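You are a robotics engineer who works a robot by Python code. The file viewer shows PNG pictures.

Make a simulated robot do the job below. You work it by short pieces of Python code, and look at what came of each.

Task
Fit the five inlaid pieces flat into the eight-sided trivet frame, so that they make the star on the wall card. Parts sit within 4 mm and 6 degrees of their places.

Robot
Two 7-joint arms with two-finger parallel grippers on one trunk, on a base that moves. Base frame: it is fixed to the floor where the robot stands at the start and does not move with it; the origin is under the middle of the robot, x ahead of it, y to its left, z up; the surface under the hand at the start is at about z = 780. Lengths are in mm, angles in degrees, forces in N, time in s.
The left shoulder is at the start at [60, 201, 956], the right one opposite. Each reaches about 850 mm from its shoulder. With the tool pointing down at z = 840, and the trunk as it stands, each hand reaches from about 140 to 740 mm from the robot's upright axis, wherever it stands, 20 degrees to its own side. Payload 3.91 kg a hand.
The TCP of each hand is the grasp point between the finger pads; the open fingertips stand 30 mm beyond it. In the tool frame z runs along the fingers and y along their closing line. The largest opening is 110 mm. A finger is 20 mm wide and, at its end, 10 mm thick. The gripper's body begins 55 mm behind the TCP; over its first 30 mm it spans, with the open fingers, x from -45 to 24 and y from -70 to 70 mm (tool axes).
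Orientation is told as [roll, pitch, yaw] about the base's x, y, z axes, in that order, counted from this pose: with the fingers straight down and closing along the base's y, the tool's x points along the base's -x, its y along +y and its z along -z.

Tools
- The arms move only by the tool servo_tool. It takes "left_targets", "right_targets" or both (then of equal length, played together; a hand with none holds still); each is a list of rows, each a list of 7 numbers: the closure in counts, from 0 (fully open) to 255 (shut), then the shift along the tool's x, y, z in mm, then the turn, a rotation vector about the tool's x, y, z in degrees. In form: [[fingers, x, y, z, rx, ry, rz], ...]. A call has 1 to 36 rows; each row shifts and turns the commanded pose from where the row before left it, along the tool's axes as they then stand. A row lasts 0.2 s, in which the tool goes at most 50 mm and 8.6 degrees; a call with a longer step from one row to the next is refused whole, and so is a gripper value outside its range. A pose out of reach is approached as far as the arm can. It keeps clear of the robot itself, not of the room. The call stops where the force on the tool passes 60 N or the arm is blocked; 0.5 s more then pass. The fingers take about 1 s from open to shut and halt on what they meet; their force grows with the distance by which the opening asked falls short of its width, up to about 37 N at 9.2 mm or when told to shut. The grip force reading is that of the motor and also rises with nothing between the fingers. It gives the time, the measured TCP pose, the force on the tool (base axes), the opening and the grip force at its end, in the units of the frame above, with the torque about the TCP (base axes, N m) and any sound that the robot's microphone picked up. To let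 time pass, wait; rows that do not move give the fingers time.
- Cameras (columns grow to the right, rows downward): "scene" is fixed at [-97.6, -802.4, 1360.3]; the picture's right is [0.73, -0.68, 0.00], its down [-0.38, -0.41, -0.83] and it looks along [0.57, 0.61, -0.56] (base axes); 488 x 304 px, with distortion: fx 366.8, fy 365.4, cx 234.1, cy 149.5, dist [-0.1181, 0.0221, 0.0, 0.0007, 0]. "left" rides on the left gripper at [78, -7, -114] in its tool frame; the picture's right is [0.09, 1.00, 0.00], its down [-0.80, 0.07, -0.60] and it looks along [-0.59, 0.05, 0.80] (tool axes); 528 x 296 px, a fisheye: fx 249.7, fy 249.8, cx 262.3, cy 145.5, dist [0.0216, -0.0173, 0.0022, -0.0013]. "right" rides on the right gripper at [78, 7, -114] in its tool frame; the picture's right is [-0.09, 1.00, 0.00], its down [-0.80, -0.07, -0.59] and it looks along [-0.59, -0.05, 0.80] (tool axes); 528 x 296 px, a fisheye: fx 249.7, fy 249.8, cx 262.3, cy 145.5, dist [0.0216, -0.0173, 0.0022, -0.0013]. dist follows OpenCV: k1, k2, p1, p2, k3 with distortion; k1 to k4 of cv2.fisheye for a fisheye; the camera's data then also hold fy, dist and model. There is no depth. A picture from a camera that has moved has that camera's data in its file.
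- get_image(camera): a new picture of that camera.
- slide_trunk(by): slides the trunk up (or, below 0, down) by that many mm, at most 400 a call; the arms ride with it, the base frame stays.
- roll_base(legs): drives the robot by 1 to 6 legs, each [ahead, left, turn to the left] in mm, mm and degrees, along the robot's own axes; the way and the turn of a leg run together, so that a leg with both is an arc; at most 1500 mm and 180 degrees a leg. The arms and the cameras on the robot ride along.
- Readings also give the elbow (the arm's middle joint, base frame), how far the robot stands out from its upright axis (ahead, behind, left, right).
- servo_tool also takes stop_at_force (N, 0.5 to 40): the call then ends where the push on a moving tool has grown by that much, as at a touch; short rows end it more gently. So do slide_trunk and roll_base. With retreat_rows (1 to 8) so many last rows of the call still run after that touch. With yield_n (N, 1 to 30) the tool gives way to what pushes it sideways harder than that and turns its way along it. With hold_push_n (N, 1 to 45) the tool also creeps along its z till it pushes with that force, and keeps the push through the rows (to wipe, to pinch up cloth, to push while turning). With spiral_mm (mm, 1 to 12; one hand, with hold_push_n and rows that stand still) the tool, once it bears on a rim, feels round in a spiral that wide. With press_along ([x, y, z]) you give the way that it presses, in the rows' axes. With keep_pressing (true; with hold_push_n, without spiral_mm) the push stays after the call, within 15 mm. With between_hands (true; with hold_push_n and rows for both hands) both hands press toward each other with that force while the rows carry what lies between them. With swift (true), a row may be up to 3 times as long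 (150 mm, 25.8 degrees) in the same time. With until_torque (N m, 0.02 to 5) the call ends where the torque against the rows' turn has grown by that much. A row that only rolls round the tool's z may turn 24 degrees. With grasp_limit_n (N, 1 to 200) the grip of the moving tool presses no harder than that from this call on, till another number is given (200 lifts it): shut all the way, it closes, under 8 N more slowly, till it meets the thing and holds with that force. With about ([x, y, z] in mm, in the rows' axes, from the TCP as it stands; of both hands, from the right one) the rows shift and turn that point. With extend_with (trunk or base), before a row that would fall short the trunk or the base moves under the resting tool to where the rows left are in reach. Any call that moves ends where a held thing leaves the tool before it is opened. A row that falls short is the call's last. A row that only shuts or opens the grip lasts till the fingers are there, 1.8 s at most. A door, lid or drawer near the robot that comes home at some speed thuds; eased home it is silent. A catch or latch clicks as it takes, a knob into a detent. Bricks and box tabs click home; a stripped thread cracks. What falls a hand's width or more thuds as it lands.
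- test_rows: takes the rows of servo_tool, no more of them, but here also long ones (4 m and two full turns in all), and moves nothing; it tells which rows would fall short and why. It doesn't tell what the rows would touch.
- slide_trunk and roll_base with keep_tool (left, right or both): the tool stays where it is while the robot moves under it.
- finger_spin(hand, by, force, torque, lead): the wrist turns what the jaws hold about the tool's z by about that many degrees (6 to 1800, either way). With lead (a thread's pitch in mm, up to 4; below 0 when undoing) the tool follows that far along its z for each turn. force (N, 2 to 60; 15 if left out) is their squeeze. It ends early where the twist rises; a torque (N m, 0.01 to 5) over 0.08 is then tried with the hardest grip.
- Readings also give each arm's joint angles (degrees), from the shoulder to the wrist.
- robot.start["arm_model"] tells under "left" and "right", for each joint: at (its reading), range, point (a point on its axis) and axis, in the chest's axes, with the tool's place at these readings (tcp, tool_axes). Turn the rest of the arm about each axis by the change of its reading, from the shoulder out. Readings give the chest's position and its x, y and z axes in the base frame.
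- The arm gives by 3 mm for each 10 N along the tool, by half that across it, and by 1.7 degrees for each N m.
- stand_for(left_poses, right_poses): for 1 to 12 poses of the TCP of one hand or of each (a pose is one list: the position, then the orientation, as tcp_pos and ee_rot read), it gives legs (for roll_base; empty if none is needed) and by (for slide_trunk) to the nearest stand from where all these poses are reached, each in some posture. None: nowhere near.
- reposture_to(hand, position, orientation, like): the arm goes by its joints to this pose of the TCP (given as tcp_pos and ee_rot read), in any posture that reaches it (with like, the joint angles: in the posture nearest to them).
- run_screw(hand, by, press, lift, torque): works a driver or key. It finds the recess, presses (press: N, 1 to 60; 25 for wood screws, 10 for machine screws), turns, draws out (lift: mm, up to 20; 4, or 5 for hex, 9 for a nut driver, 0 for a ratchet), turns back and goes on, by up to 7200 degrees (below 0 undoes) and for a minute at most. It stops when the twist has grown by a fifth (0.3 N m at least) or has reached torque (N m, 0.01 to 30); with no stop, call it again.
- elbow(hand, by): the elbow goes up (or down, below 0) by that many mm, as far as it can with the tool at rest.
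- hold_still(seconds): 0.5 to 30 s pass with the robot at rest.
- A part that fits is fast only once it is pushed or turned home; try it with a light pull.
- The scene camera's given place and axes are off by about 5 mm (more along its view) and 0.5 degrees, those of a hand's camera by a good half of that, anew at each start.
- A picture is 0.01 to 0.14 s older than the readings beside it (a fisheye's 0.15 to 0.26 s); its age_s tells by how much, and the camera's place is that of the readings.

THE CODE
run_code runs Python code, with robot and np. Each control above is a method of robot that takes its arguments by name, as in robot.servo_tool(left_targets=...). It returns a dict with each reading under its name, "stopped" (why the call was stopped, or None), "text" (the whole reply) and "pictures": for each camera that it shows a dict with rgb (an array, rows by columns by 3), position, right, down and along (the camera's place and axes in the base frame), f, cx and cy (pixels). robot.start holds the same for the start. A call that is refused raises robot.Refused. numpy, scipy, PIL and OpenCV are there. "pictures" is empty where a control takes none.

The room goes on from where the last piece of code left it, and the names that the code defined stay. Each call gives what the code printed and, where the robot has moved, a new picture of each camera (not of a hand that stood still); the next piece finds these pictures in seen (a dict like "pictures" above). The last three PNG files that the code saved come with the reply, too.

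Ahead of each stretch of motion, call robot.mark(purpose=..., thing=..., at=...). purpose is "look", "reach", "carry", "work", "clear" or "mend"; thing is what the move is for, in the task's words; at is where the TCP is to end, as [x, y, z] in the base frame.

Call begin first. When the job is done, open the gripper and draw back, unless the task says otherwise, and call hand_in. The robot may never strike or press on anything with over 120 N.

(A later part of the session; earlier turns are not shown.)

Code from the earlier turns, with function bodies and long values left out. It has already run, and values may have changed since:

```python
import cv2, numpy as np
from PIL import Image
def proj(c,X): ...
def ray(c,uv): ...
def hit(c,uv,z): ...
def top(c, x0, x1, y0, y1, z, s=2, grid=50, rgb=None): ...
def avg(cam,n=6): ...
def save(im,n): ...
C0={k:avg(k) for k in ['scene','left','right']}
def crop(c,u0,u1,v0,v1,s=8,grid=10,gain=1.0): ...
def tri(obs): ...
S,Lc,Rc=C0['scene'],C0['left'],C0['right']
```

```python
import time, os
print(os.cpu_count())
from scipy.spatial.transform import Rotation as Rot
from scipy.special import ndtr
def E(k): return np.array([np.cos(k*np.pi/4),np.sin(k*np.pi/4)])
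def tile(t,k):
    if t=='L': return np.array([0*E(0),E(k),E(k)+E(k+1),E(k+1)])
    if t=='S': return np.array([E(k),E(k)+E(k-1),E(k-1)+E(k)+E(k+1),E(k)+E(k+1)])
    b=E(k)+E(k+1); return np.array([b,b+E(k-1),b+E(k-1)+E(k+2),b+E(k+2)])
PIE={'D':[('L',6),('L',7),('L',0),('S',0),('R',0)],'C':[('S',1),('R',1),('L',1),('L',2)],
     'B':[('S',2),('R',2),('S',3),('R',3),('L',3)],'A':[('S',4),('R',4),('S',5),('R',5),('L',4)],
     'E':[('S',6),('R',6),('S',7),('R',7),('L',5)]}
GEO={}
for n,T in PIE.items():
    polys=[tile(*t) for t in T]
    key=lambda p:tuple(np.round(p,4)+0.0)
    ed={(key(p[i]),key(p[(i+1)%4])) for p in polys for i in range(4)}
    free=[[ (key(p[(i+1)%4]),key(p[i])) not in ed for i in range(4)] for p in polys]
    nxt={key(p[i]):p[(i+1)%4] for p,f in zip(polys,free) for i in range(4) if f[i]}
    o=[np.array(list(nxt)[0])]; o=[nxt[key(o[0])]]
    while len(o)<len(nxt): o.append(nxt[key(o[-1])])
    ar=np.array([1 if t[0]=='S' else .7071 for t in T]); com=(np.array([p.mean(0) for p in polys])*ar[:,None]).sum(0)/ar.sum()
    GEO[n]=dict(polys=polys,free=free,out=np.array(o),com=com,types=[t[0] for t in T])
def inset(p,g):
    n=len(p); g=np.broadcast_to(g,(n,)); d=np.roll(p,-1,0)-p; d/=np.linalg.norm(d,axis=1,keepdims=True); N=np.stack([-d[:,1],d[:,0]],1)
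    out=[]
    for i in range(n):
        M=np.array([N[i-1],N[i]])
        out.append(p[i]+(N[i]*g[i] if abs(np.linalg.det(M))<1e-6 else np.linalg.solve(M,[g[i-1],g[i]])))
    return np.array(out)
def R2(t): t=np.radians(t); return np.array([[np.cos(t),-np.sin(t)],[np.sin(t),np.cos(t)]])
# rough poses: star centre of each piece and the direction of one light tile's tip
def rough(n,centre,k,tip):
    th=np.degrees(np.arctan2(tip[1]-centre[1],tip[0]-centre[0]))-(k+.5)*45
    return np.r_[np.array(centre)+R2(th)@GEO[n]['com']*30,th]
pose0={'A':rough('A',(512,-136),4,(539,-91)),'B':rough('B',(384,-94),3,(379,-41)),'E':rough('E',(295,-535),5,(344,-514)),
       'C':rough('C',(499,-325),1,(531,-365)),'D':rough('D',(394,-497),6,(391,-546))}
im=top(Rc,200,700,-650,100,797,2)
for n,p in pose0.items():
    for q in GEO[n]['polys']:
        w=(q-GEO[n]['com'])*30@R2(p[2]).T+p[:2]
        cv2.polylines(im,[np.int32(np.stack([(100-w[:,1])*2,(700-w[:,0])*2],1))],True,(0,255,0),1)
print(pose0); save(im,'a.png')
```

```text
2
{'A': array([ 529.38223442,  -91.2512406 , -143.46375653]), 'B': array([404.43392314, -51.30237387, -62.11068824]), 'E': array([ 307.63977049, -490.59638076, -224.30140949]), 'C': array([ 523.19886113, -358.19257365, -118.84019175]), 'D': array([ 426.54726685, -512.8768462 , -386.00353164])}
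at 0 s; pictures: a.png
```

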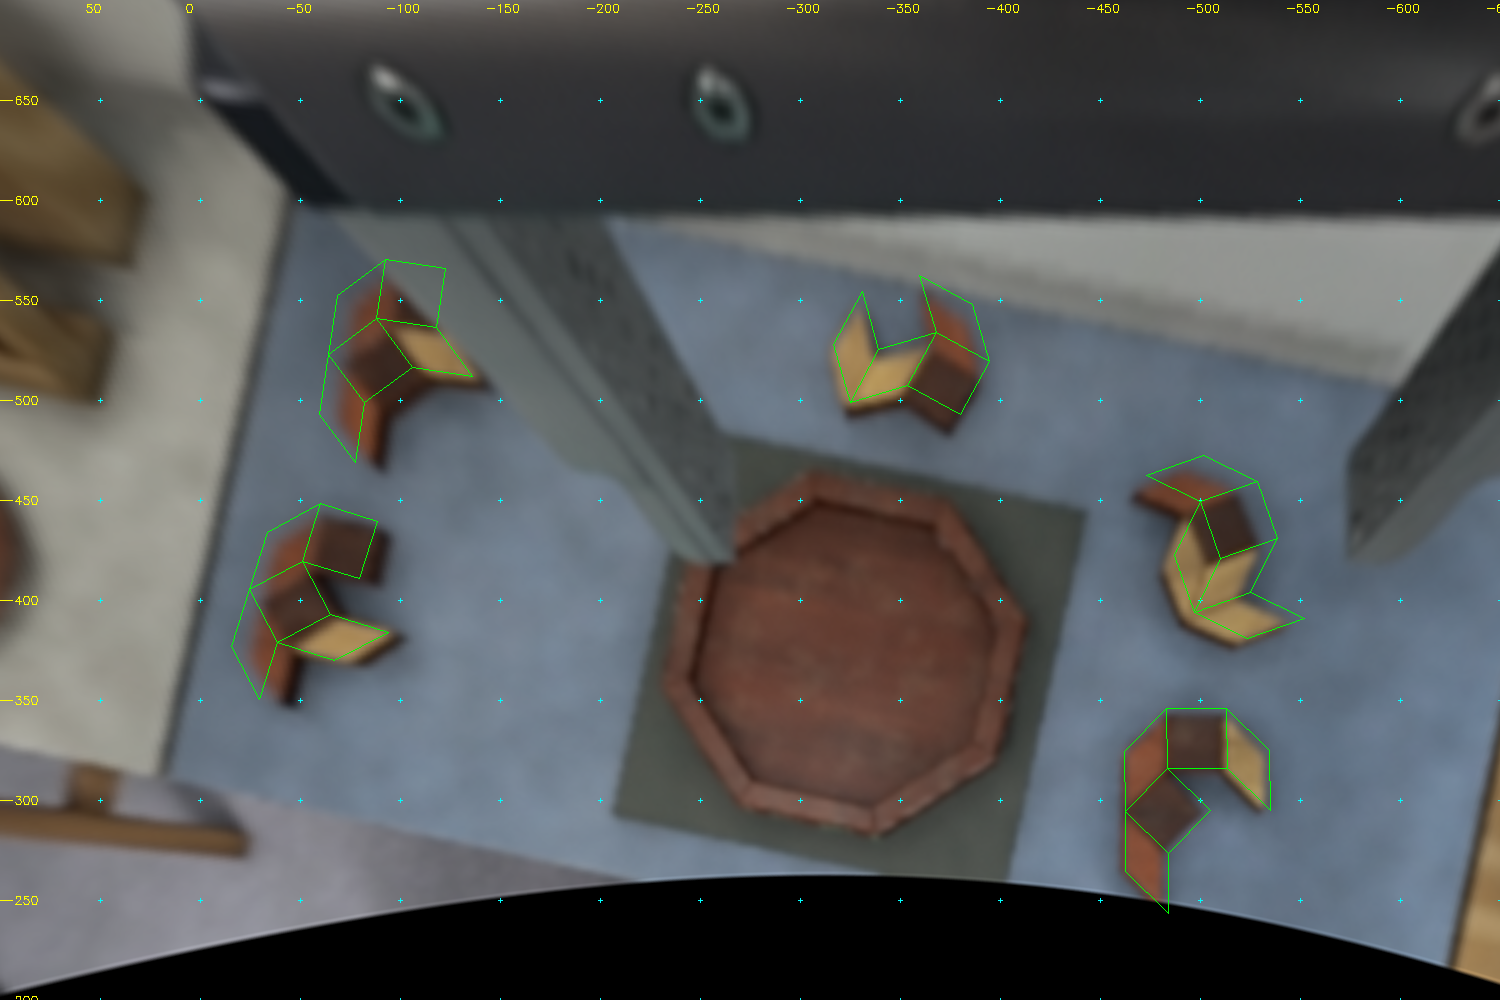

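```python
src=r'''
RAYS={}
def rays(name,c):
    if name not in RAYS:
        h,w=c['rgb'].shape[:2]; U,V=np.meshgrid(np.arange(w),np.arange(h))
        cc=dict(c,right=np.array([1.,0,0]),down=np.array([0,1.,0]),along=np.array([0,0,1.]))
        RAYS[name]=np.nan_to_num(ray(cc,np.stack([U,V],-1).reshape(-1,2))).reshape(h,w,3).astype(np.float32)
    return RAYS[name]
R0=np.diag([-1.,1,-1])
def Rtool(rpy): return Rot.from_euler('xyz',rpy,degrees=True).as_matrix()@R0
def camR(c):
    M=np.stack([c['right'],c['down'],c['along']],1); u,s,v=np.linalg.svd(M); return u@v
def rv(r): return Rot.from_rotvec(np.radians(r)).as_matrix()
def corr(c,d):
    R=camR(c); p=c['position']+R@d[:3]; R=R@rv(d[3:])
    return dict(c,position=p,right=R[:,0],down=R[:,1],along=R[:,2])
class Ren:
    def __init__(s,name,c,roi):
        s.c=c; s.roi=roi; u0,u1,v0,v1=roi; s.D=rays(name,c)[v0:v1,u0:u1]; s.R=camR(c); s.sh=s.D.shape[:2]
    def face(s,V,cull=True):
        W=(V-s.c['position'])@s.R
        n=np.cross(W[1]-W[0],W[2]-W[1]); sg=n@W[0]
        if sg>=0 and cull: return None
        uv=proj(s.c,np.r_[V,(V+np.roll(V,1,0))/2])-[s.roi[0],s.roi[2]]
        a=np.maximum(np.floor(uv.min(0))-4,0).astype(int); b=np.minimum(np.ceil(uv.max(0))+5,s.sh[::-1]).astype(int)
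        out=np.zeros(s.sh,np.float32)
        if (b<=a).any(): return out
        N=np.cross(W,np.roll(W,-1,0)); N*=np.sign(sg)*s.c['f']/0.5/np.linalg.norm(N,axis=1,keepdims=True)
        H=0.5+0.5*np.tanh(0.83*(s.D[a[1]:b[1],a[0]:b[0]]@N.T.astype(np.float32))); k=len(V)//2
        out[a[1]:b[1],a[0]:b[0]]=np.maximum(H[...,:k]+H[...,k:]-1,0).prod(-1); return out
def z3(p,z): return np.c_[p,np.full(len(p),z)]
from functools import lru_cache
@lru_cache(4000)
def shape(n,a,g):
    G=GEO[n]; 
    return [inset((p-G['com'])*a,np.array(f)*g) for p,f in zip(G['polys'],G['free'])],inset((G['out']-G['com'])*a,g)
def piece_faces(n,R,p,a,g,t):
    T,o=shape(n,a,g)
    tops=[z3(q,0)@R.T+p for q in T]; A=z3(o,0)@R.T+p; B=z3(o,-t)@R.T+p; m=len(o)
    return tops,[np.array([B[i],B[(i+1)%m],A[(i+1)%m],A[i]]) for i in range(m)]
def octo(ap,f): return np.array([E(k+.5) for k in range(8)])*ap/np.cos(np.pi/8)@R2(f[2]).T+f[:2]
def clipl(L,rem):
    if not L: return L,rem
    S=np.sum(L,0); k=np.minimum(S,rem)/np.maximum(S,1e-6); return [m*k for m in L],rem-S*k
def gb(m,s): return cv2.GaussianBlur(m,(0,0),s,borderType=cv2.BORDER_REPLICATE)
def basis(r,pcs,fr,sig,ppm):
    rem=np.ones(r.sh,np.float32); tops=[];sides=[]
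    for T,Sd in pcs:
        tops+=[r.face(q,False) for q in T]; sides+=[r.face(q) for q in Sd]
    z=np.zeros(r.sh,np.float32); sides=[z if m is None else m for m in sides]
    rim=[];fs=[]
    if fr is not None:
        f,ai,ao,zr,zf,zm=fr; I=octo(ai,f); O=octo(ao,f)
        for k in range(8):
            j=(k+1)%8
            rim.append(r.face(z3(np.array([I[k],O[k],O[j],I[j]]),zr),False))
            fs.append(r.face(np.array([[*O[k],zm],[*O[j],zm],[*O[j],zr],[*O[k],zr]])))
            fs.append(r.face(np.array([[*I[j],zf],[*I[k],zf],[*I[k],zr],[*I[j],zr]])))
        fs=[z if m is None else m for m in fs]
    B=[]
    for L in (tops,rim,sides,fs):
        L,rem=clipl(L,rem); B+=L
    sil=1-rem; U,V=np.meshgrid(np.linspace(-1,1,r.sh[1],dtype=np.float32),np.linspace(-1,1,r.sh[0],dtype=np.float32))
    a1=gb(sil,2.0*ppm); a2=gb(sil,5.0*ppm); sh=gb(np.sum(B[len(tops)+len(rim):],0),3*ppm)
    regs=[rem]
    if fr is not None:
        op=r.face(z3(octo((ai+ao)/2,f),zr),False); regs=[rem*op,rem*(1-op)]
    for g in regs: B+=[g,g*U,g*V,g*U*V,g*U*U,g*V*V,g*a1,g*a2,g*sh,g*a1*U,g*a1*V]
    return np.stack([gb(m,sig) for m in B],-1),len(tops)+len(rim)+len(sides)+len(fs)
def occl(v):
    c=v['c']; h,w=c['rgb'].shape[:2]; m=np.zeros((h,w),np.uint8)
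    if v['name']=='scene': return v.get('extra',m)>0
    R=v['Rt']; p=v['pt']; g=v['gap']/2
    def box(x0,x1,y0,y1,z0,z1):
        t=np.linspace(0,1,8); pts=np.array([[x,y0+(y1-y0)*s,z] for x in(x0,x1) for s in t for z in np.linspace(z0,z1,6)])
        cv2.fillConvexPoly(m,cv2.convexHull(np.int32(np.round(proj(c,pts@R.T+p)))),1)
    for s in(-1,1):
        box(-10,10,s*g,s*(g+10),-10,30); box(-12,12,s*g,s*(g+17),-55,8)
    m[158:]=1
    m=cv2.dilate(m,np.ones((7,7),np.uint8))
    U,V=np.meshgrid(np.arange(w),np.arange(h)); m[np.hypot(U-262,V-145)>255]=1
    if 'extra' in v: m|=v['extra']
    return m>0
def vcam(v,X):
    d=np.array([X.get(f"{v['name']}{i}",0.) for i in range(6)])+np.array([X.get(f"v{v['id']}_{i}",0.) for i in range(6)])
    return corr(v['c'],d)
def ppose(o,X):
    # o: 'A' on the table, 'Ain' in the frame, any other suffix free
    return Rot.from_euler('xyz',[X.get(o+'rx',0),X.get(o+'ry',0),X[o+'t']],degrees=True).as_matrix(),np.array([X[o+'x'],X[o+'y'],X[o+'z'] if o+'z' in X else (X['zf'] if 'in' in o else X['zt'])+X['t']])
def scene_of(objs,X,v):
    pcs=[piece_faces(o[0],*ppose(o,X),X['a'],X['g']+X.get('gb'+v['name'],0),X['t']) for o in objs if o[0]!='F']
    F=[o for o in objs if o[0]=='F']
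    fr=(np.array([X[F[0]+'x'],X[F[0]+'y'],X[F[0]+'t']]),X['ai'],X['ao'],X['zr'],X['zf'],X['zm']) if F else None
    return pcs,fr
class Term:
    def __init__(s,v,objs,w=1.,hide=None): s.v=v; s.objs=objs; s.w=w; s.hide=hide
    def keys(s,X):
        K=[f"{s.v['name']}{i}" for i in range(6)]+[f"v{s.v['id']}_{i}" for i in range(6)]+['sig'+s.v['name']]
        for o in s.objs:
            K+=[o+q for q in('x','y','t','z','rx','ry')]
            K+=['ai','ao','zr','zf','zm'] if o[0]=='F' else ['a','g','t','gb'+s.v['name'],'zf' if 'in' in o else 'zt']
        return [k for k in dict.fromkeys(K) if k in X]
    def prep(s,X,band=4,extra=0):
        c=vcam(s.v,X); pcs,fr=scene_of(s.objs,X,s.v); P=[q for T,Sd in pcs for q in T+Sd]
        if fr is not None: P+=[z3(octo(a,fr[0]),z) for a,z in((fr[1],fr[3]),(fr[2],fr[3]),(fr[1],fr[4]),(fr[2],fr[5]))]
        h,w=c['rgb'].shape[:2]; m=np.zeros((h,w),np.uint8)
        for q in P:
            t=np.linspace(0,1,5)[:-1,None,None]; qq=(q*(1-t)+np.roll(q,-1,0)*t).transpose(1,0,2).reshape(-1,3)
            cv2.polylines(m,[np.int32(np.round(proj(c,qq)))],True,1,1)
        m=cv2.dilate(m,cv2.getStructuringElement(cv2.MORPH_ELLIPSE,(2*band+1,)*2))>0
        m&=~occl(s.v); m[:1]=0;m[-1:]=0;m[:,:1]=0;m[:,-1:]=0
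        if s.hide is not None: m&=~s.hide
        s.ok=m.sum()>150
        if not s.ok: return
        vv,uu=np.nonzero(m); s.roi=(max(uu.min()-4,0),min(uu.max()+5,w),max(vv.min()-4,0),min(vv.max()+5,h)); u0,u1,v0,v1=s.roi
        s.m=m[v0:v1,u0:u1]; im=c['rgb'].astype(np.float32); s.extra=extra
        if extra: im=gb(im,extra)
        s.im=im[v0:v1,u0:u1]; s.I=s.im[s.m].astype(float); s.ppm=c['f']/np.linalg.norm(np.concatenate(P).mean(0)-c['position'])
        s.W=np.ones(len(s.I)); r=s.res(X,True); e=np.linalg.norm(r.reshape(-1,3),axis=1); sc=max(np.median(e),2.)
        s.W=1/np.sqrt(1+(e/(3*sc))**2); s.sc=sc
    def Bm(s,X):
        B,_=basis(Ren(s.v['name'],vcam(s.v,X),s.roi),*scene_of(s.objs,X,s.v),float(np.hypot(X['sig'+s.v['name']],s.extra)),s.ppm); return B
    def res(s,X,refit=False):
        B=s.Bm(X)[s.m].astype(float)*s.W[:,None]; I=s.I*s.W[:,None]
        if refit:
            G=np.linalg.inv(B.T@B+1e-2*np.eye(B.shape[1])); s.co=G@(B.T@(I-60*B.sum(1,keepdims=True)*0)); s.B=B; s.G=G
        return (I-B@s.co).ravel()
    def lin(s,X,free):
        r=s.res(X,True); K=[k for k in s.keys(X) if k in free]; J=[]; cache={}
        for k in K:
            kk=k
            if k.startswith(f"v{s.v['id']}_"): kk=s.v['name']+k[-1]
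            if kk not in cache:
                h=0.01 if (k[-1] in '345' and k[0] in 'vlrs') else 0.04
                d=((s.res(dict(X,**{k:X[k]+h}))-r)/h).reshape(-1,3); cache[kk]=(d-s.B@(s.G@(s.B.T@d))).ravel()
            J.append(cache[kk])
        k=s.w/(s.sc*4.)
        J=np.array(J).T*k; return K,J.T@J,J.T@r*k,(r@r)*k*k
    def show(s,X,z=4):
        s.res(X,True); M=s.Bm(X)@s.co; M[~s.m]=s.im[~s.m]*.6
        return cv2.resize(np.clip(np.hstack([s.im,M,128+3*(s.im-M)*s.m[...,None]]),0,255).astype(np.uint8),None,fx=z,fy=z,interpolation=cv2.INTER_CUBIC)
def solve(terms,X,free,prior,sched=((4,0),)*3,verbose=True,links=()):
    X=dict(X); free=list(free); ix={k:i for i,k in enumerate(free)}
    for band,ex in sched:
        H=np.eye(len(free))*1e-3; b=np.zeros(len(free)); tot=0
        for t in terms:
            t.prep(X,band,ex)
            if not t.ok or not any(k in ix for k in t.keys(X)): continue
            K,h,g,c=t.lin(X,ix); i=[ix[k] for k in K]; H[np.ix_(i,i)]+=h; b[i]+=g; tot+=t.sc
        for k,(m,sd) in prior.items():
            if k in ix: H[ix[k],ix[k]]+=1/sd**2; b[ix[k]]+=(X[k]-m)/sd**2
        for co,m,sd in links:
            a=np.zeros(len(free)); e=sum(X[k]*w for k,w in co.items())-m
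            for k,w in co.items():
                if k in ix: a[ix[k]]=w
            H+=np.outer(a,a)/sd**2; b+=a*e/sd**2
        d=-np.linalg.solve(H,b)
        for k in free: X[k]=float(X[k]+d[ix[k]])
        if verbose: print('sc',round(tot,1),'step',round(np.abs(d).max(),2),free[np.abs(d).argmax()])
    return X,dict(zip(free,np.sqrt(np.diag(np.linalg.inv(H)))))
def pr(X,SD,keys=None): print('  '.join(f"{k}={X[k]:.2f}({SD.get(k,0):.2f})" for k in (keys or SD)))
def mosaic(L,W=1500):
    rows=[];cur=[];w=0
    for m in L:
        if w+m.shape[1]>W and cur: rows.append(cur);cur=[];w=0
        cur.append(m);w+=m.shape[1]
    rows.append(cur); W=max(sum(m.shape[1] for m in r) for r in rows); out=[]
    for r in rows:
        o=np.zeros((max(m.shape[0] for m in r),W,3),np.uint8);w=0
        for m in r: o[:m.shape[0],w:w+m.shape[1]]=m;w+=m.shape[1]
        out.append(o)
    return np.vstack(out)
'''
exec(src)
VIEWS=[]
def mkview(name,c,st):
    v=dict(name=name,c=c,id=len(VIEWS))
    if name!='scene': v.update(pt=np.array(st[name+'_tcp_pos']),Rt=Rtool(st[name+'_ee_rot']),gap=st[name+'_finger_gap'])
    VIEWS.append(v); return v
vs,vl,vr=[mkview(k,C0[k],robot.start) for k in('scene','left','right')]
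X=dict(a=29.,g=0.4,t=10.,zt=783.,zm=785.,zf=791.,zr=799.,ai=72.,ao=85.,Fx=374.,Fy=-322.,Ft=-12.,sigscene=.4,sigleft=.6,sigright=1.0)
for n,p in pose0.items(): X.update({n+'x':p[0],n+'y':p[1],n+'t':p[2]})
X['Dx']-=3;X['Dy']+=4;X['Bx']-=1
prior={}
for c,sp,sr in(('scene',5,.5),('left',2.5,.3),('right',2.5,.3)):
    for i in range(6): X[f'{c}{i}']=0.; prior[f'{c}{i}']=(0,sp if i<3 else sr)
prior['scene2']=(0,10)
T0=[Term(vs,[o]) for o in 'ABCDEF']+[Term(vl,[o]) for o in 'ABCDF']+[Term(vr,[o]) for o in 'ABCDEF']
t0=time.time()
fr=[k for k in X if k not in('a','g','t','ai','ao','zm','zf','sigscene','sigleft','sigright')]
X1,SD=solve(T0,X,fr,prior,((8,2.5),)*4+((6,1.2),)*3)
pr(X1,SD); print(time.time()-t0)
for t in T0: t.prep(X1)
save(mosaic([t.show(X1,3) for t in T0 if t.ok]),'a.png')
```

```text
sc 73.1 step 5.88 Bt
sc 54.6 step 5.23 zr
sc 48.0 step 3.26 scene1
sc 47.4 step 3.17 scene1
sc 72.4 step 4.81 zr
sc 69.5 step 3.02 zr
sc 68.2 step 1.7 zr
zt=778.69(0.52)  zr=800.03(0.54)  Fx=371.74(1.59)  Fy=-315.51(1.45)  Ft=-11.74(0.22)  Ax=525.90(1.63)  Ay=-89.05(1.56)  At=-142.66(0.24)  Bx=399.41(1.63)  By=-47.35(1.50)  Bt=-56.20(0.29)  Ex=306.47(1.68)  Ey=-483.89(1.48)  Et=-226.22(0.26)  Cx=517.70(1.63)  Cy=-347.65(1.54)  Ct=-122.16(0.32)  Dx=422.02(1.72)  Dy=-499.66(1.50)  Dt=-383.46(0.26)  scene0=-4.96(2.43)  scene1=2.94(1.61)  scene2=4.28(1.86)  scene3=-0.18(0.08)  scene4=-0.29(0.14)  scene5=0.07(0.12)  left0=-2.25(1.58)  left1=-0.15(1.54)  left2=10.47(1.24)  left3=0.66(0.16)  left4=0.69(0.14)  left5=-0.05(0.14)  right0=5.05(1.57)  right1=-4.34(1.43)  right2=4.15(1.12)  right3=0.03(0.13)  right4=0.19(0.12)  right5=-0.11(0.13)
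15.525426626205444
at 0 s; pictures: a.png
```

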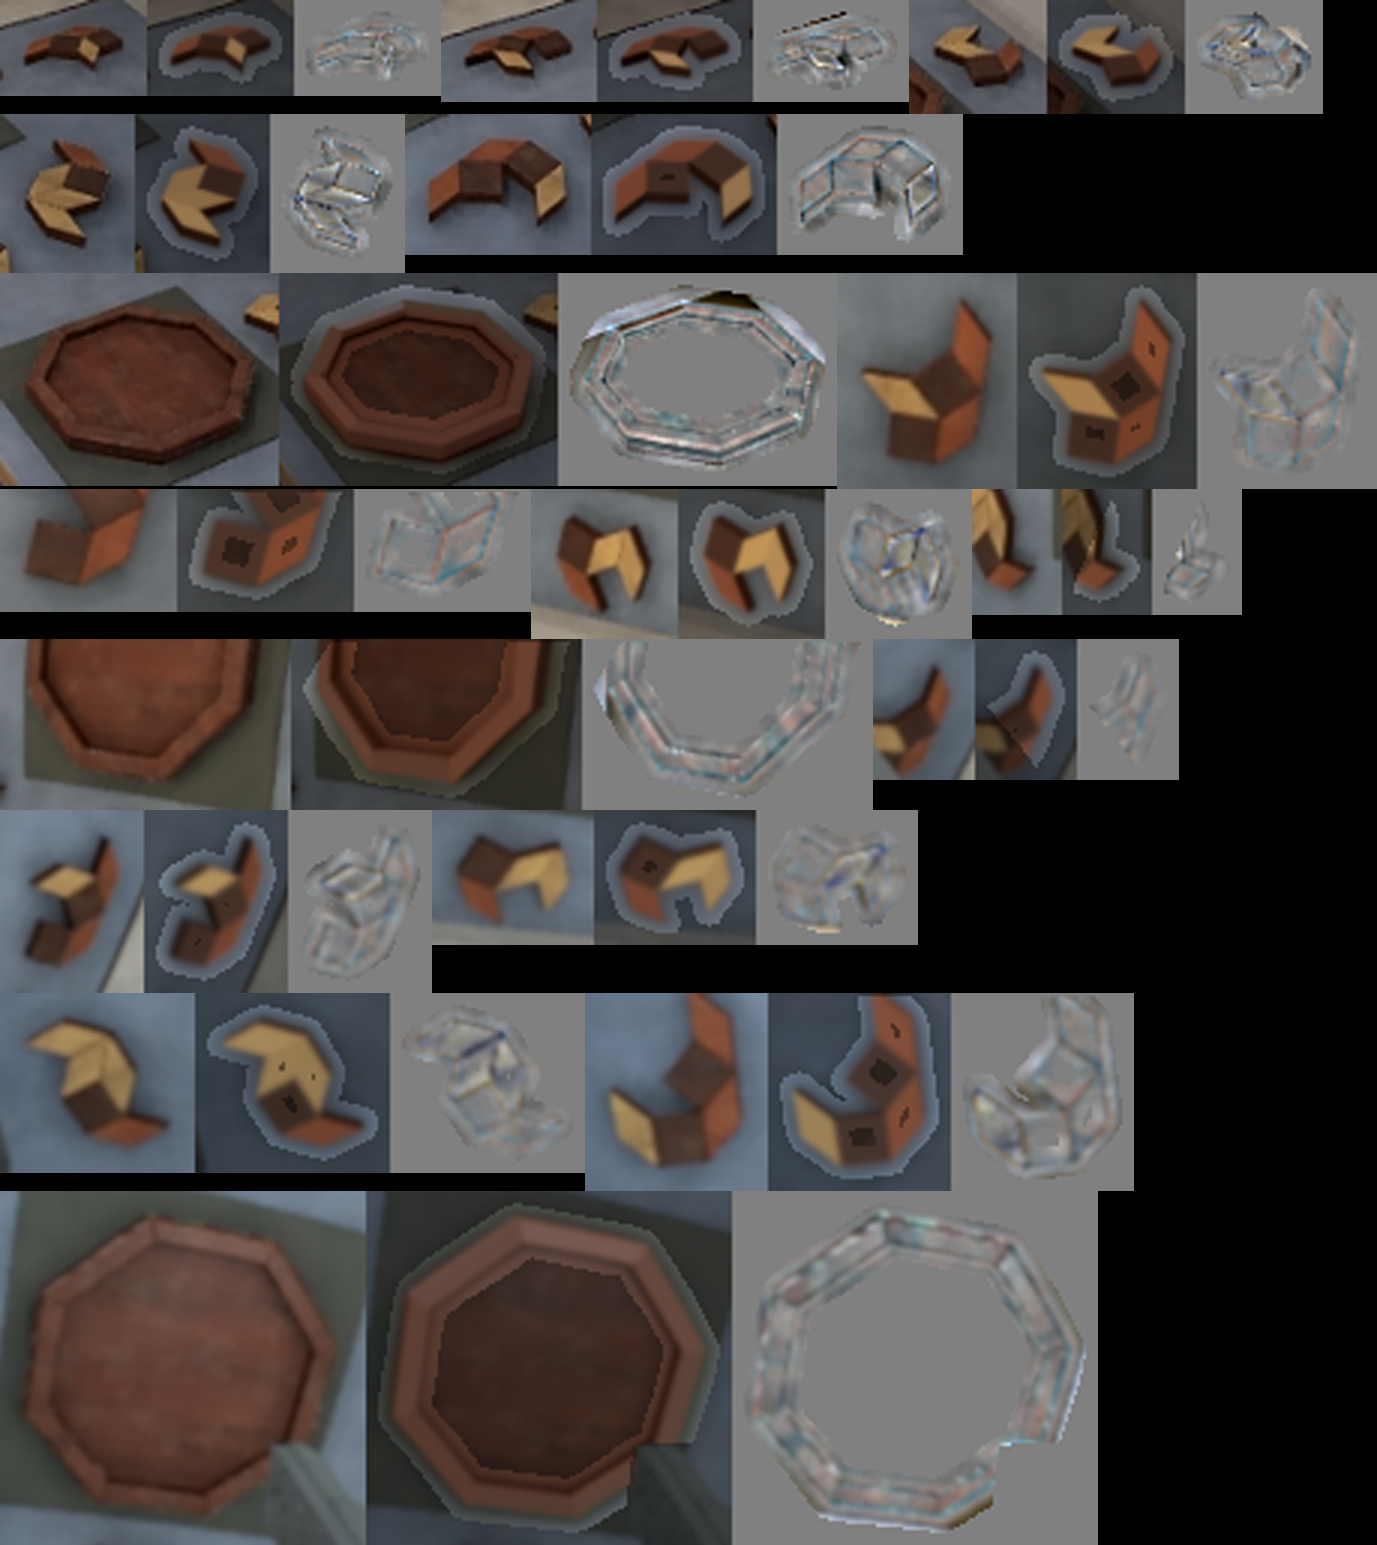

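```python
prior.update(sigscene=(.4,.05),sigleft=(.6,.1),sigright=(1.,.1))
lk=[({'zm':1,'zt':-1},2,1.)]
X2,SD=solve(T0,X1,list(X1),prior,((5,1.0),)*4+((4,0.5),)*6,links=lk)
pr(X2,SD)
for t in T0: t.prep(X2)
save(mosaic([t.show(X2,3) for t in T0 if t.ok]),'a.png')
```

```text
sc 71.9 step 11.49 scene2
sc 71.0 step 1.66 scene2
sc 70.8 step 0.55 zf
sc 70.9 step 0.46 Ax
sc 89.2 step 1.61 zm
sc 87.8 step 1.04 zr
sc 87.1 step 0.75 zr
sc 86.7 step 0.66 zf
sc 86.1 step 0.68 zr
sc 85.6 step 0.47 scene1
a=29.63(0.19)  g=0.54(0.06)  t=10.11(0.25)  zt=782.35(3.02)  zm=785.55(3.05)  zf=797.17(2.98)  zr=799.11(2.91)  ai=73.69(0.52)  ao=85.29(0.55)  Fx=372.09(1.76)  Fy=-318.40(1.56)  Ft=-12.17(0.18)  sigscene=0.26(0.04)  sigleft=0.65(0.05)  sigright=0.92(0.03)  Ax=527.97(2.17)  Ay=-88.49(1.84)  At=-142.76(0.21)  Bx=400.02(1.77)  By=-46.29(1.95)  Bt=-56.54(0.26)  Ex=306.08(1.79)  Ey=-487.63(2.12)  Et=-226.22(0.22)  Cx=519.98(2.20)  Cy=-349.96(1.68)  Ct=-122.08(0.26)  Dx=423.13(1.98)  Dy=-503.84(2.20)  Dt=-382.91(0.23)  scene0=-3.00(2.23)  scene1=-3.49(2.33)  scene2=-11.29(4.54)  scene3=-0.33(0.06)  scene4=-0.33(0.10)  scene5=0.17(0.10)  left0=0.91(2.03)  left1=-0.09(1.73)  left2=4.30(1.75)  left3=-0.01(0.15)  left4=0.43(0.13)  left5=-0.13(0.12)  right0=1.79(1.83)  right1=-1.35(1.68)  right2=-3.79(1.75)  right3=-0.16(0.12)  right4=0.23(0.10)  right5=-0.13(0.11)
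at 0 s; pictures: a.png
```

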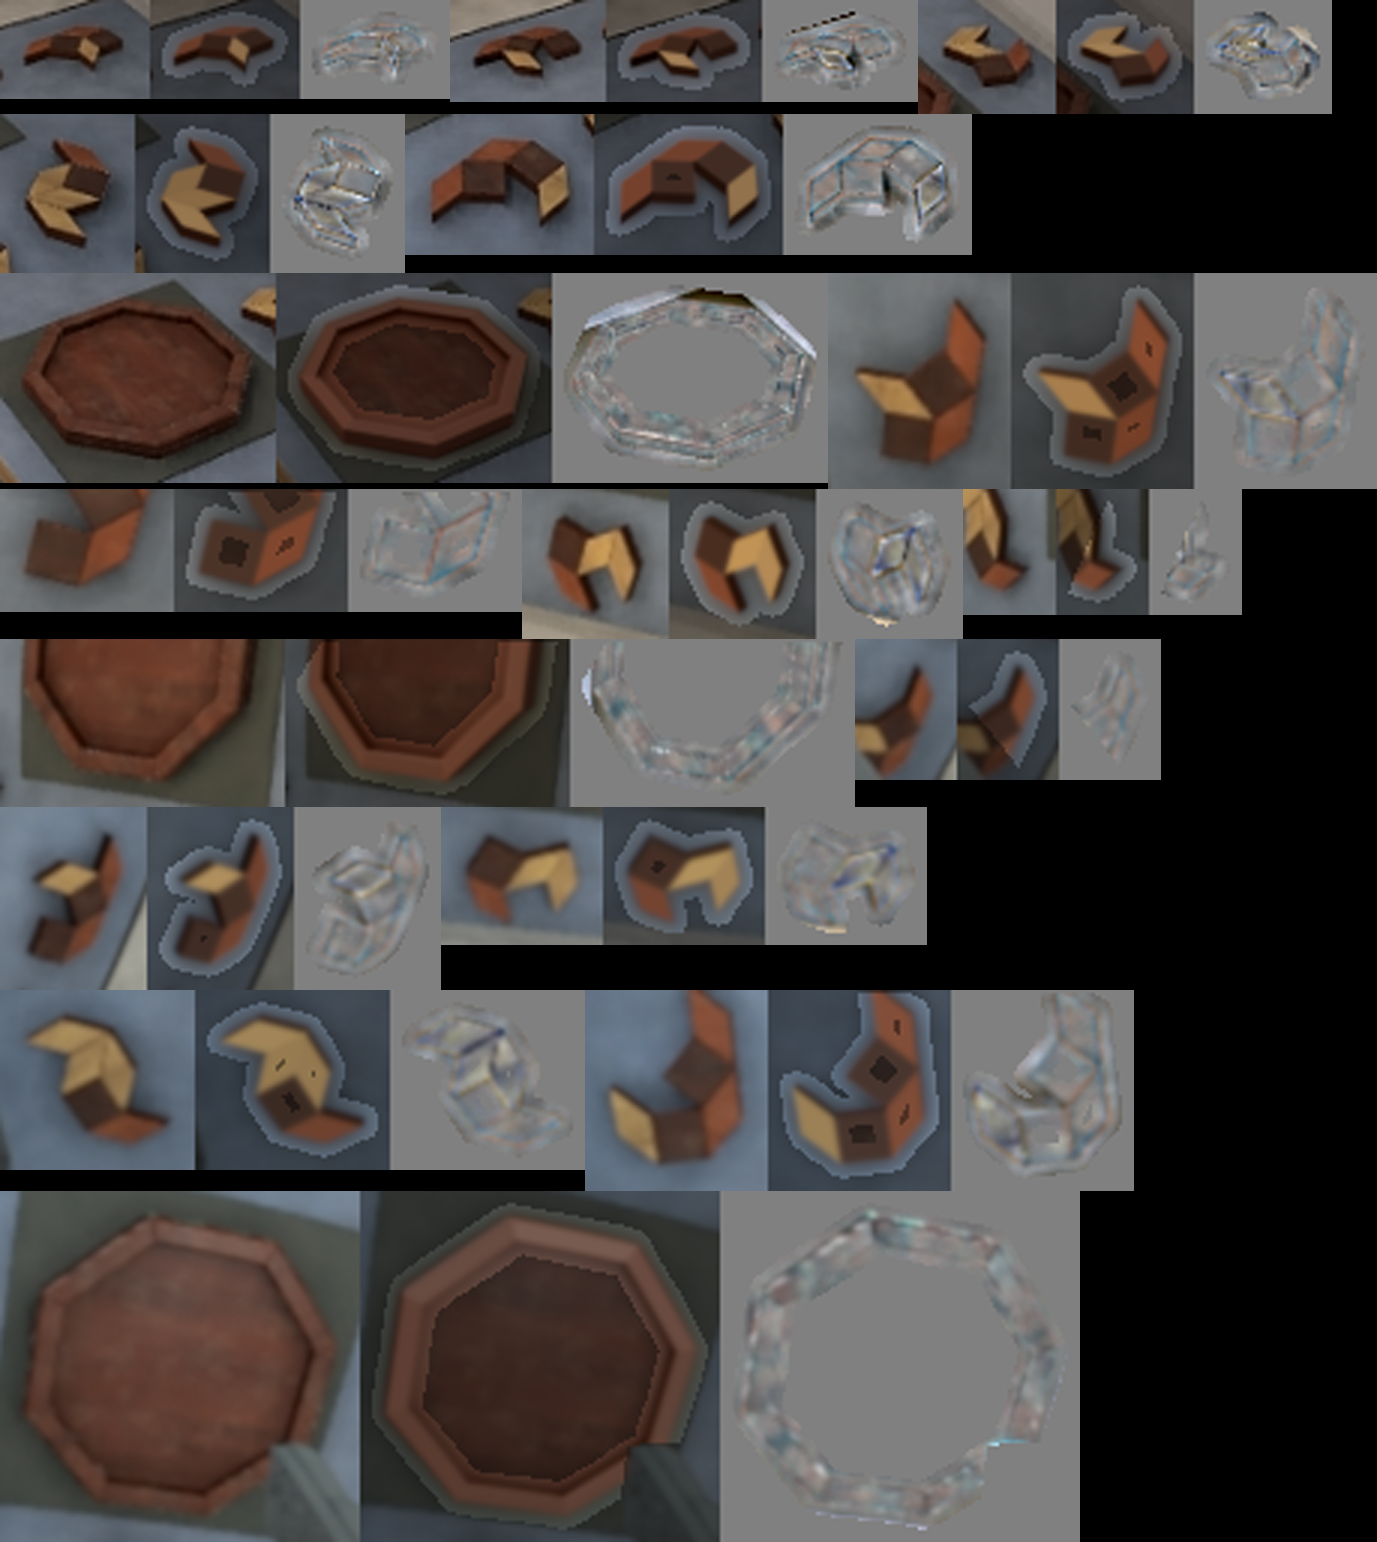

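```python
def inpoly(o,P):
    x,y=P[...,0],P[...,1]; ins=np.zeros(x.shape,bool)
    for a,b in zip(o,np.roll(o,-1,0)):
        if a[1]!=b[1]: ins^=((a[1]>y)!=(b[1]>y))&(x<(b[0]-a[0])*(y-a[1])/(b[1]-a[1])+a[0])
    return ins
WN=np.array([np.cos(np.radians(-12.3)),np.sin(np.radians(-12.3))]); WD=WN@[580,-370.5]
def wall_clear(p,yaw,h=0):
    pts=np.array([[45,70],[45,-70],[-24,70],[-24,-70],[-105,25],[-105,-25]])@R2(yaw).T+p
    return WD-(pts@WN).max()
res={}
st=0.25
xs=np.arange(-70,70,st); XX,YY=np.meshgrid(xs,xs,indexing='ij')
for n in 'ABCDE':
    o=shape(n,30.,0.6)[1]; L=[]
    for ph in (0,45,90,135):
        q=o@R2(ph); M=inpoly(q,np.stack([XX,YY],-1))
        for s in np.arange(-50,50,1.):
            sel=np.abs(xs-s)<=10; Ms=M[sel]; col=Ms.any(0); d=np.diff(np.r_[0,col,0].astype(int)); a=np.nonzero(d==1)[0]; b=np.nonzero(d==-1)[0]-1
            for i in range(len(a)):
                for j in range(i,len(a)):
                    g0=(a[i]-b[i-1])*st if i>0 else 99; g1=(a[j+1]-b[j])*st if j+1<len(a) else 99
                    if min(g0,g1)<16: continue
                    c0=xs[sel][Ms[:,a[i]:a[i]+2].any(1)]; c1=xs[sel][Ms[:,b[j]-1:b[j]+1].any(1)]
                    lo,hi=max(c0.min(),c1.min()),min(c0.max(),c1.max()); l0,l1=np.ptp(c0),np.ptp(c1)
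                    if hi<lo or max(l0,l1)<8: continue
                    if min(l0,l1)<3:
                        v,f=(c0,c1) if l0<l1 else (c1,c0); m=min(v.mean()-f.min(),f.max()-v.mean())
                        if m<3: continue
                        kind='fv'; sc=m
                    else: kind='ff'; sc=hi-lo
                    L.append((ph,kind,round(xs[b[j]]-xs[a[i]]),s,round((xs[b[j]]+xs[a[i]])/2,1),round(sc,1),round(l0),round(l1),min(g0,g1),round((lo+hi)/2,1)))
    from itertools import groupby
    G={}
    for l in L: G.setdefault((l[0],l[1],l[2],round(l[4]/3),round(l[9]/15)),[]).append(l)
    res[n]=[]
    for k,v in G.items():
        mx=max(l[5] for l in v); vv=[l for l in v if l[5]>=mx-.3]; l=vv[len(vv)//2]
        yaw=(X2[n+'t']+l[0]+90)%180-90; p=np.array([X2[n+'x'],X2[n+'y']])+R2(X2[n+'t']+l[0])@[l[3],l[4]]
        res[n].append(l); print(n,len(res[n])-1,l,'srange',v[0][3],v[-1][3],'yaw',round(yaw),'wall',round(wall_clear(p,yaw)))
ims=[]
for n in 'ABCDE':
    for i,l in enumerate(res[n]):
        im=np.full((250,250,3),200,np.uint8); th=X2[n+'t']; px=lambda w:np.int32(np.stack([125-w[:,1]*2,125-w[:,0]*2],1))
        for q,t in zip(shape(n,30.,.6)[0],GEO[n]['types']): cv2.fillPoly(im,[px(q@R2(th).T)],{'L':(220,180,90),'S':(70,40,30),'R':(160,70,40)}[t])
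        for sg in(-1,1): cv2.polylines(im,[px((np.array([[-10,0],[10,0],[10,10],[-10,10]])*[1,sg]+[l[3],l[4]+sg*l[2]/2])@R2(th+l[0]).T)],True,(0,0,255),1)
        cv2.circle(im,(125,125),3,(0,200,0),-1); cv2.putText(im,f'{n}{i}',(5,20),0,.6,(0,0,0),2); ims.append(im)
save(mosaic(ims),'a.png')
```

```text
A 0 (0, 'ff', 71, np.float64(20.0), np.float64(-10.4), np.float64(19.5), 20, 20, 99, np.float64(20.2)) srange 20.0 20.0 yaw 37 wall 49
A 1 (0, 'ff', 71, np.float64(22.0), np.float64(-10.5), np.float64(20.0), 20, 20, 99, np.float64(22.0)) srange 21.0 22.0 yaw 37 wall 51
A 2 (0, 'ff', 71, np.float64(26.0), np.float64(-10.5), np.float64(20.0), 20, 20, 99, np.float64(26.0)) srange 23.0 41.0 yaw 37 wall 53
A 3 (45, 'ff', 50, np.float64(27.0), np.float64(15.0), np.float64(8.0), 20, 8, 99, np.float64(21.0)) srange 27.0 29.0 yaw 82 wall 22
A 4 (45, 'ff', 50, np.float64(30.0), np.float64(15.0), np.float64(5.0), 20, 5, 99, np.float64(22.5)) srange 30.0 32.0 yaw 82 wall 22
A 5 (90, 'ff', 50, np.float64(-5.0), np.float64(6.0), np.float64(9.5), 20, 10, 99, np.float64(0.2)) srange -11.0 -5.0 yaw -53 wall 31
A 6 (135, 'ff', 20, np.float64(-45.0), np.float64(15.0), np.float64(5.5), 20, 6, 99, np.float64(-37.8)) srange -47.0 -45.0 yaw -8 wall 107
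A 7 (135, 'ff', 20, np.float64(-42.0), np.float64(15.0), np.float64(8.5), 20, 8, 99, np.float64(-36.2)) srange -44.0 -42.0 yaw -8 wall 104
A 8 (135, 'fv', 70, np.float64(-10.0), np.float64(-10.1), np.float64(9.9), 0, 20, 99, np.float64(-9.9)) srange -16.0 -3.0 yaw -8 wall 70
A 9 (135, 'ff', 50, np.float64(20.0), np.float64(-0.1), np.float64(9.2), 20, 9, 99, np.float64(14.6)) srange 20.0 26.0 yaw -8 wall 41
B 0 (0, 'ff', 71, np.float64(6.0), np.float64(-1.8), np.float64(17.8), 18, 18, 99, np.float64(7.1)) srange -4.0 6.0 yaw -57 wall 161
B 1 (0, 'ff', 71, np.float64(12.0), np.float64(-1.8), np.float64(20.0), 20, 20, 99, np.float64(12.0)) srange 7.0 28.0 yaw -57 wall 156
B 2 (0, 'ff', 71, np.float64(29.0), np.float64(-1.8), np.float64(7.5), 8, 9, 99, np.float64(22.8)) srange 29.0 30.0 yaw -57 wall 144
B 3 (45, 'ff', 20, np.float64(-38.0), np.float64(15.0), np.float64(8.8), 20, 9, 99, np.float64(-32.4)) srange -43.0 -38.0 yaw -12 wall 237
B 4 (45, 'fv', 70, np.float64(-8.0), np.float64(-10.0), np.float64(9.9), 0, 20, 99, np.float64(-7.9)) srange -14.0 -1.0 yaw -12 wall 207
B 5 (45, 'ff', 50, np.float64(19.0), np.float64(0.0), np.float64(8.0), 14, 14, 99, np.float64(19.0)) srange 8.0 30.0 yaw -12 wall 180
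B 6 (135, 'ff', 20, np.float64(-30.0), np.float64(17.6), np.float64(5.5), 20, 6, np.float64(22.75), np.float64(-22.8)) srange -32.0 -30.0 yaw 78 wall 192
B 7 (135, 'ff', 20, np.float64(-27.0), np.float64(17.6), np.float64(8.5), 20, 8, np.float64(22.75), np.float64(-21.2)) srange -29.0 -27.0 yaw 78 wall 192
B 8 (135, 'ff', 28, np.float64(-20.0), np.float64(-29.2), np.float64(15.0), 15, 15, np.float64(16.0), np.float64(-17.5)) srange -27.0 -20.0 yaw 78 wall 145
B 9 (135, 'ff', 71, np.float64(-11.0), np.float64(-8.0), np.float64(20.0), 20, 20, 99, np.float64(-11.0)) srange -27.0 -8.0 yaw 78 wall 166
B 10 (135, 'ff', 71, np.float64(-6.0), np.float64(-8.0), np.float64(20.0), 20, 20, 99, np.float64(-6.0)) srange -7.0 -6.0 yaw 78 wall 167
C 0 (0, 'ff', 50, np.float64(14.0), np.float64(9.6), np.float64(8.5), 20, 8, 99, np.float64(8.2)) srange 14.0 19.0 yaw 58 wall -22
C 1 (45, 'fv', 49, np.float64(-19.0), np.float64(11.1), np.float64(9.4), 20, 0, 99, np.float64(-18.4)) srange -25.0 -19.0 yaw -77 wall -21
C 2 (90, 'ff', 71, np.float64(-10.0), np.float64(2.5), np.float64(15.2), 15, 16, 99, np.float64(-7.6)) srange -18.0 -10.0 yaw -32 wall 6
C 3 (90, 'ff', 71, np.float64(-1.0), np.float64(2.5), np.float64(20.0), 20, 20, 99, np.float64(-1.0)) srange -9.0 12.0 yaw -32 wall -3
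C 4 (90, 'ff', 71, np.float64(13.0), np.float64(2.5), np.float64(9.5), 11, 10, 99, np.float64(7.8)) srange 13.0 16.0 yaw -32 wall -16
C 5 (90, 'ff', 38, np.float64(14.0), np.float64(-13.9), np.float64(10.0), 10, 20, np.float64(24.25), np.float64(9.0)) srange 14.0 14.0 yaw -32 wall -11
C 6 (135, 'ff', 71, np.float64(-12.0), np.float64(2.5), np.float64(11.2), 12, 11, 99, np.float64(-7.6)) srange -16.0 -12.0 yaw 13 wall 4
C 7 (135, 'ff', 71, np.float64(2.0), np.float64(2.5), np.float64(20.0), 20, 20, 99, np.float64(2.0)) srange -11.0 9.0 yaw 13 wall -8
C 8 (135, 'ff', 71, np.float64(10.0), np.float64(2.5), np.float64(16.0), 16, 16, 99, np.float64(8.0)) srange 10.0 18.0 yaw 13 wall -16
C 9 (135, 'ff', 20, np.float64(17.0), np.float64(-23.1), np.float64(9.0), 9, 20, np.float64(31.5), np.float64(11.5)) srange 17.0 23.0 yaw 13 wall -33
C 10 (135, 'ff', 20, np.float64(17.0), np.float64(28.1), np.float64(9.0), 20, 9, np.float64(31.5), np.float64(11.5)) srange 17.0 23.0 yaw 13 wall -11
D 0 (0, 'ff', 41, np.float64(0.0), np.float64(0.0), np.float64(20.0), 20, 20, 99, np.float64(0.0)) srange -5.0 5.0 yaw -23 wall 68
D 1 (45, 'ff', 50, np.float64(0.0), np.float64(0.0), np.float64(8.5), 14, 14, 99, np.float64(0.0)) srange -11.0 11.0 yaw 22 wall 48
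D 2 (90, 'ff', 20, np.float64(-31.0), np.float64(25.6), np.float64(9.0), 20, 9, 99, np.float64(-25.5)) srange -37.0 -31.0 yaw 67 wall 79
D 3 (90, 'ff', 71, np.float64(0.0), np.float64(0.0), np.float64(0.0), 10, 10, 99, np.float64(0.0)) srange -7.0 7.0 yaw 67 wall 48
D 4 (90, 'ff', 20, np.float64(31.0), np.float64(-25.6), np.float64(9.0), 9, 20, 99, np.float64(25.5)) srange 31.0 37.0 yaw 67 wall 17
D 5 (135, 'ff', 92, np.float64(0.0), np.float64(0.0), np.float64(9.0), 14, 14, 99, np.float64(0.0)) srange -11.0 11.0 yaw -68 wall 42
E 0 (0, 'ff', 50, np.float64(4.0), np.float64(-6.1), np.float64(8.2), 14, 14, 99, np.float64(4.1)) srange -7.0 15.0 yaw -46 wall 166
E 1 (45, 'ff', 71, np.float64(-9.0), np.float64(8.0), np.float64(17.8), 18, 18, 99, np.float64(-7.9)) srange -18.0 -9.0 yaw -1 wall 175
E 2 (45, 'ff', 71, np.float64(-3.0), np.float64(8.0), np.float64(20.0), 20, 20, 99, np.float64(-3.0)) srange -8.0 13.0 yaw -1 wall 181
E 3 (45, 'fv', 41, np.float64(13.0), np.float64(-7.1), np.float64(9.8), 20, 0, np.float64(21.75), np.float64(13.2)) srange 8.0 20.0 yaw -1 wall 199
E 4 (45, 'ff', 71, np.float64(14.0), np.float64(8.0), np.float64(7.5), 20, 8, 99, np.float64(7.8)) srange 14.0 18.0 yaw -1 wall 197
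E 5 (45, 'ff', 20, np.float64(44.0), np.float64(-17.5), np.float64(9.2), 9, 20, 99, np.float64(38.6)) srange 44.0 49.0 yaw -1 wall 232
E 6 (90, 'ff', 92, np.float64(15.0), np.float64(-3.6), np.float64(8.8), 14, 14, 99, np.float64(14.9)) srange 4.0 26.0 yaw 44 wall 171
E 7 (90, 'ff', 50, np.float64(17.0), np.float64(-24.9), np.float64(8.2), 16, 12, np.float64(19.25), np.float64(14.6)) srange 14.0 25.0 yaw 44 wall 190
E 8 (90, 'ff', 20, np.float64(21.0), np.float64(32.6), np.float64(8.2), 20, 8, np.float64(22.75), np.float64(15.1)) srange 21.0 26.0 yaw 44 wall 144
at 0 s; pictures: a.png
```

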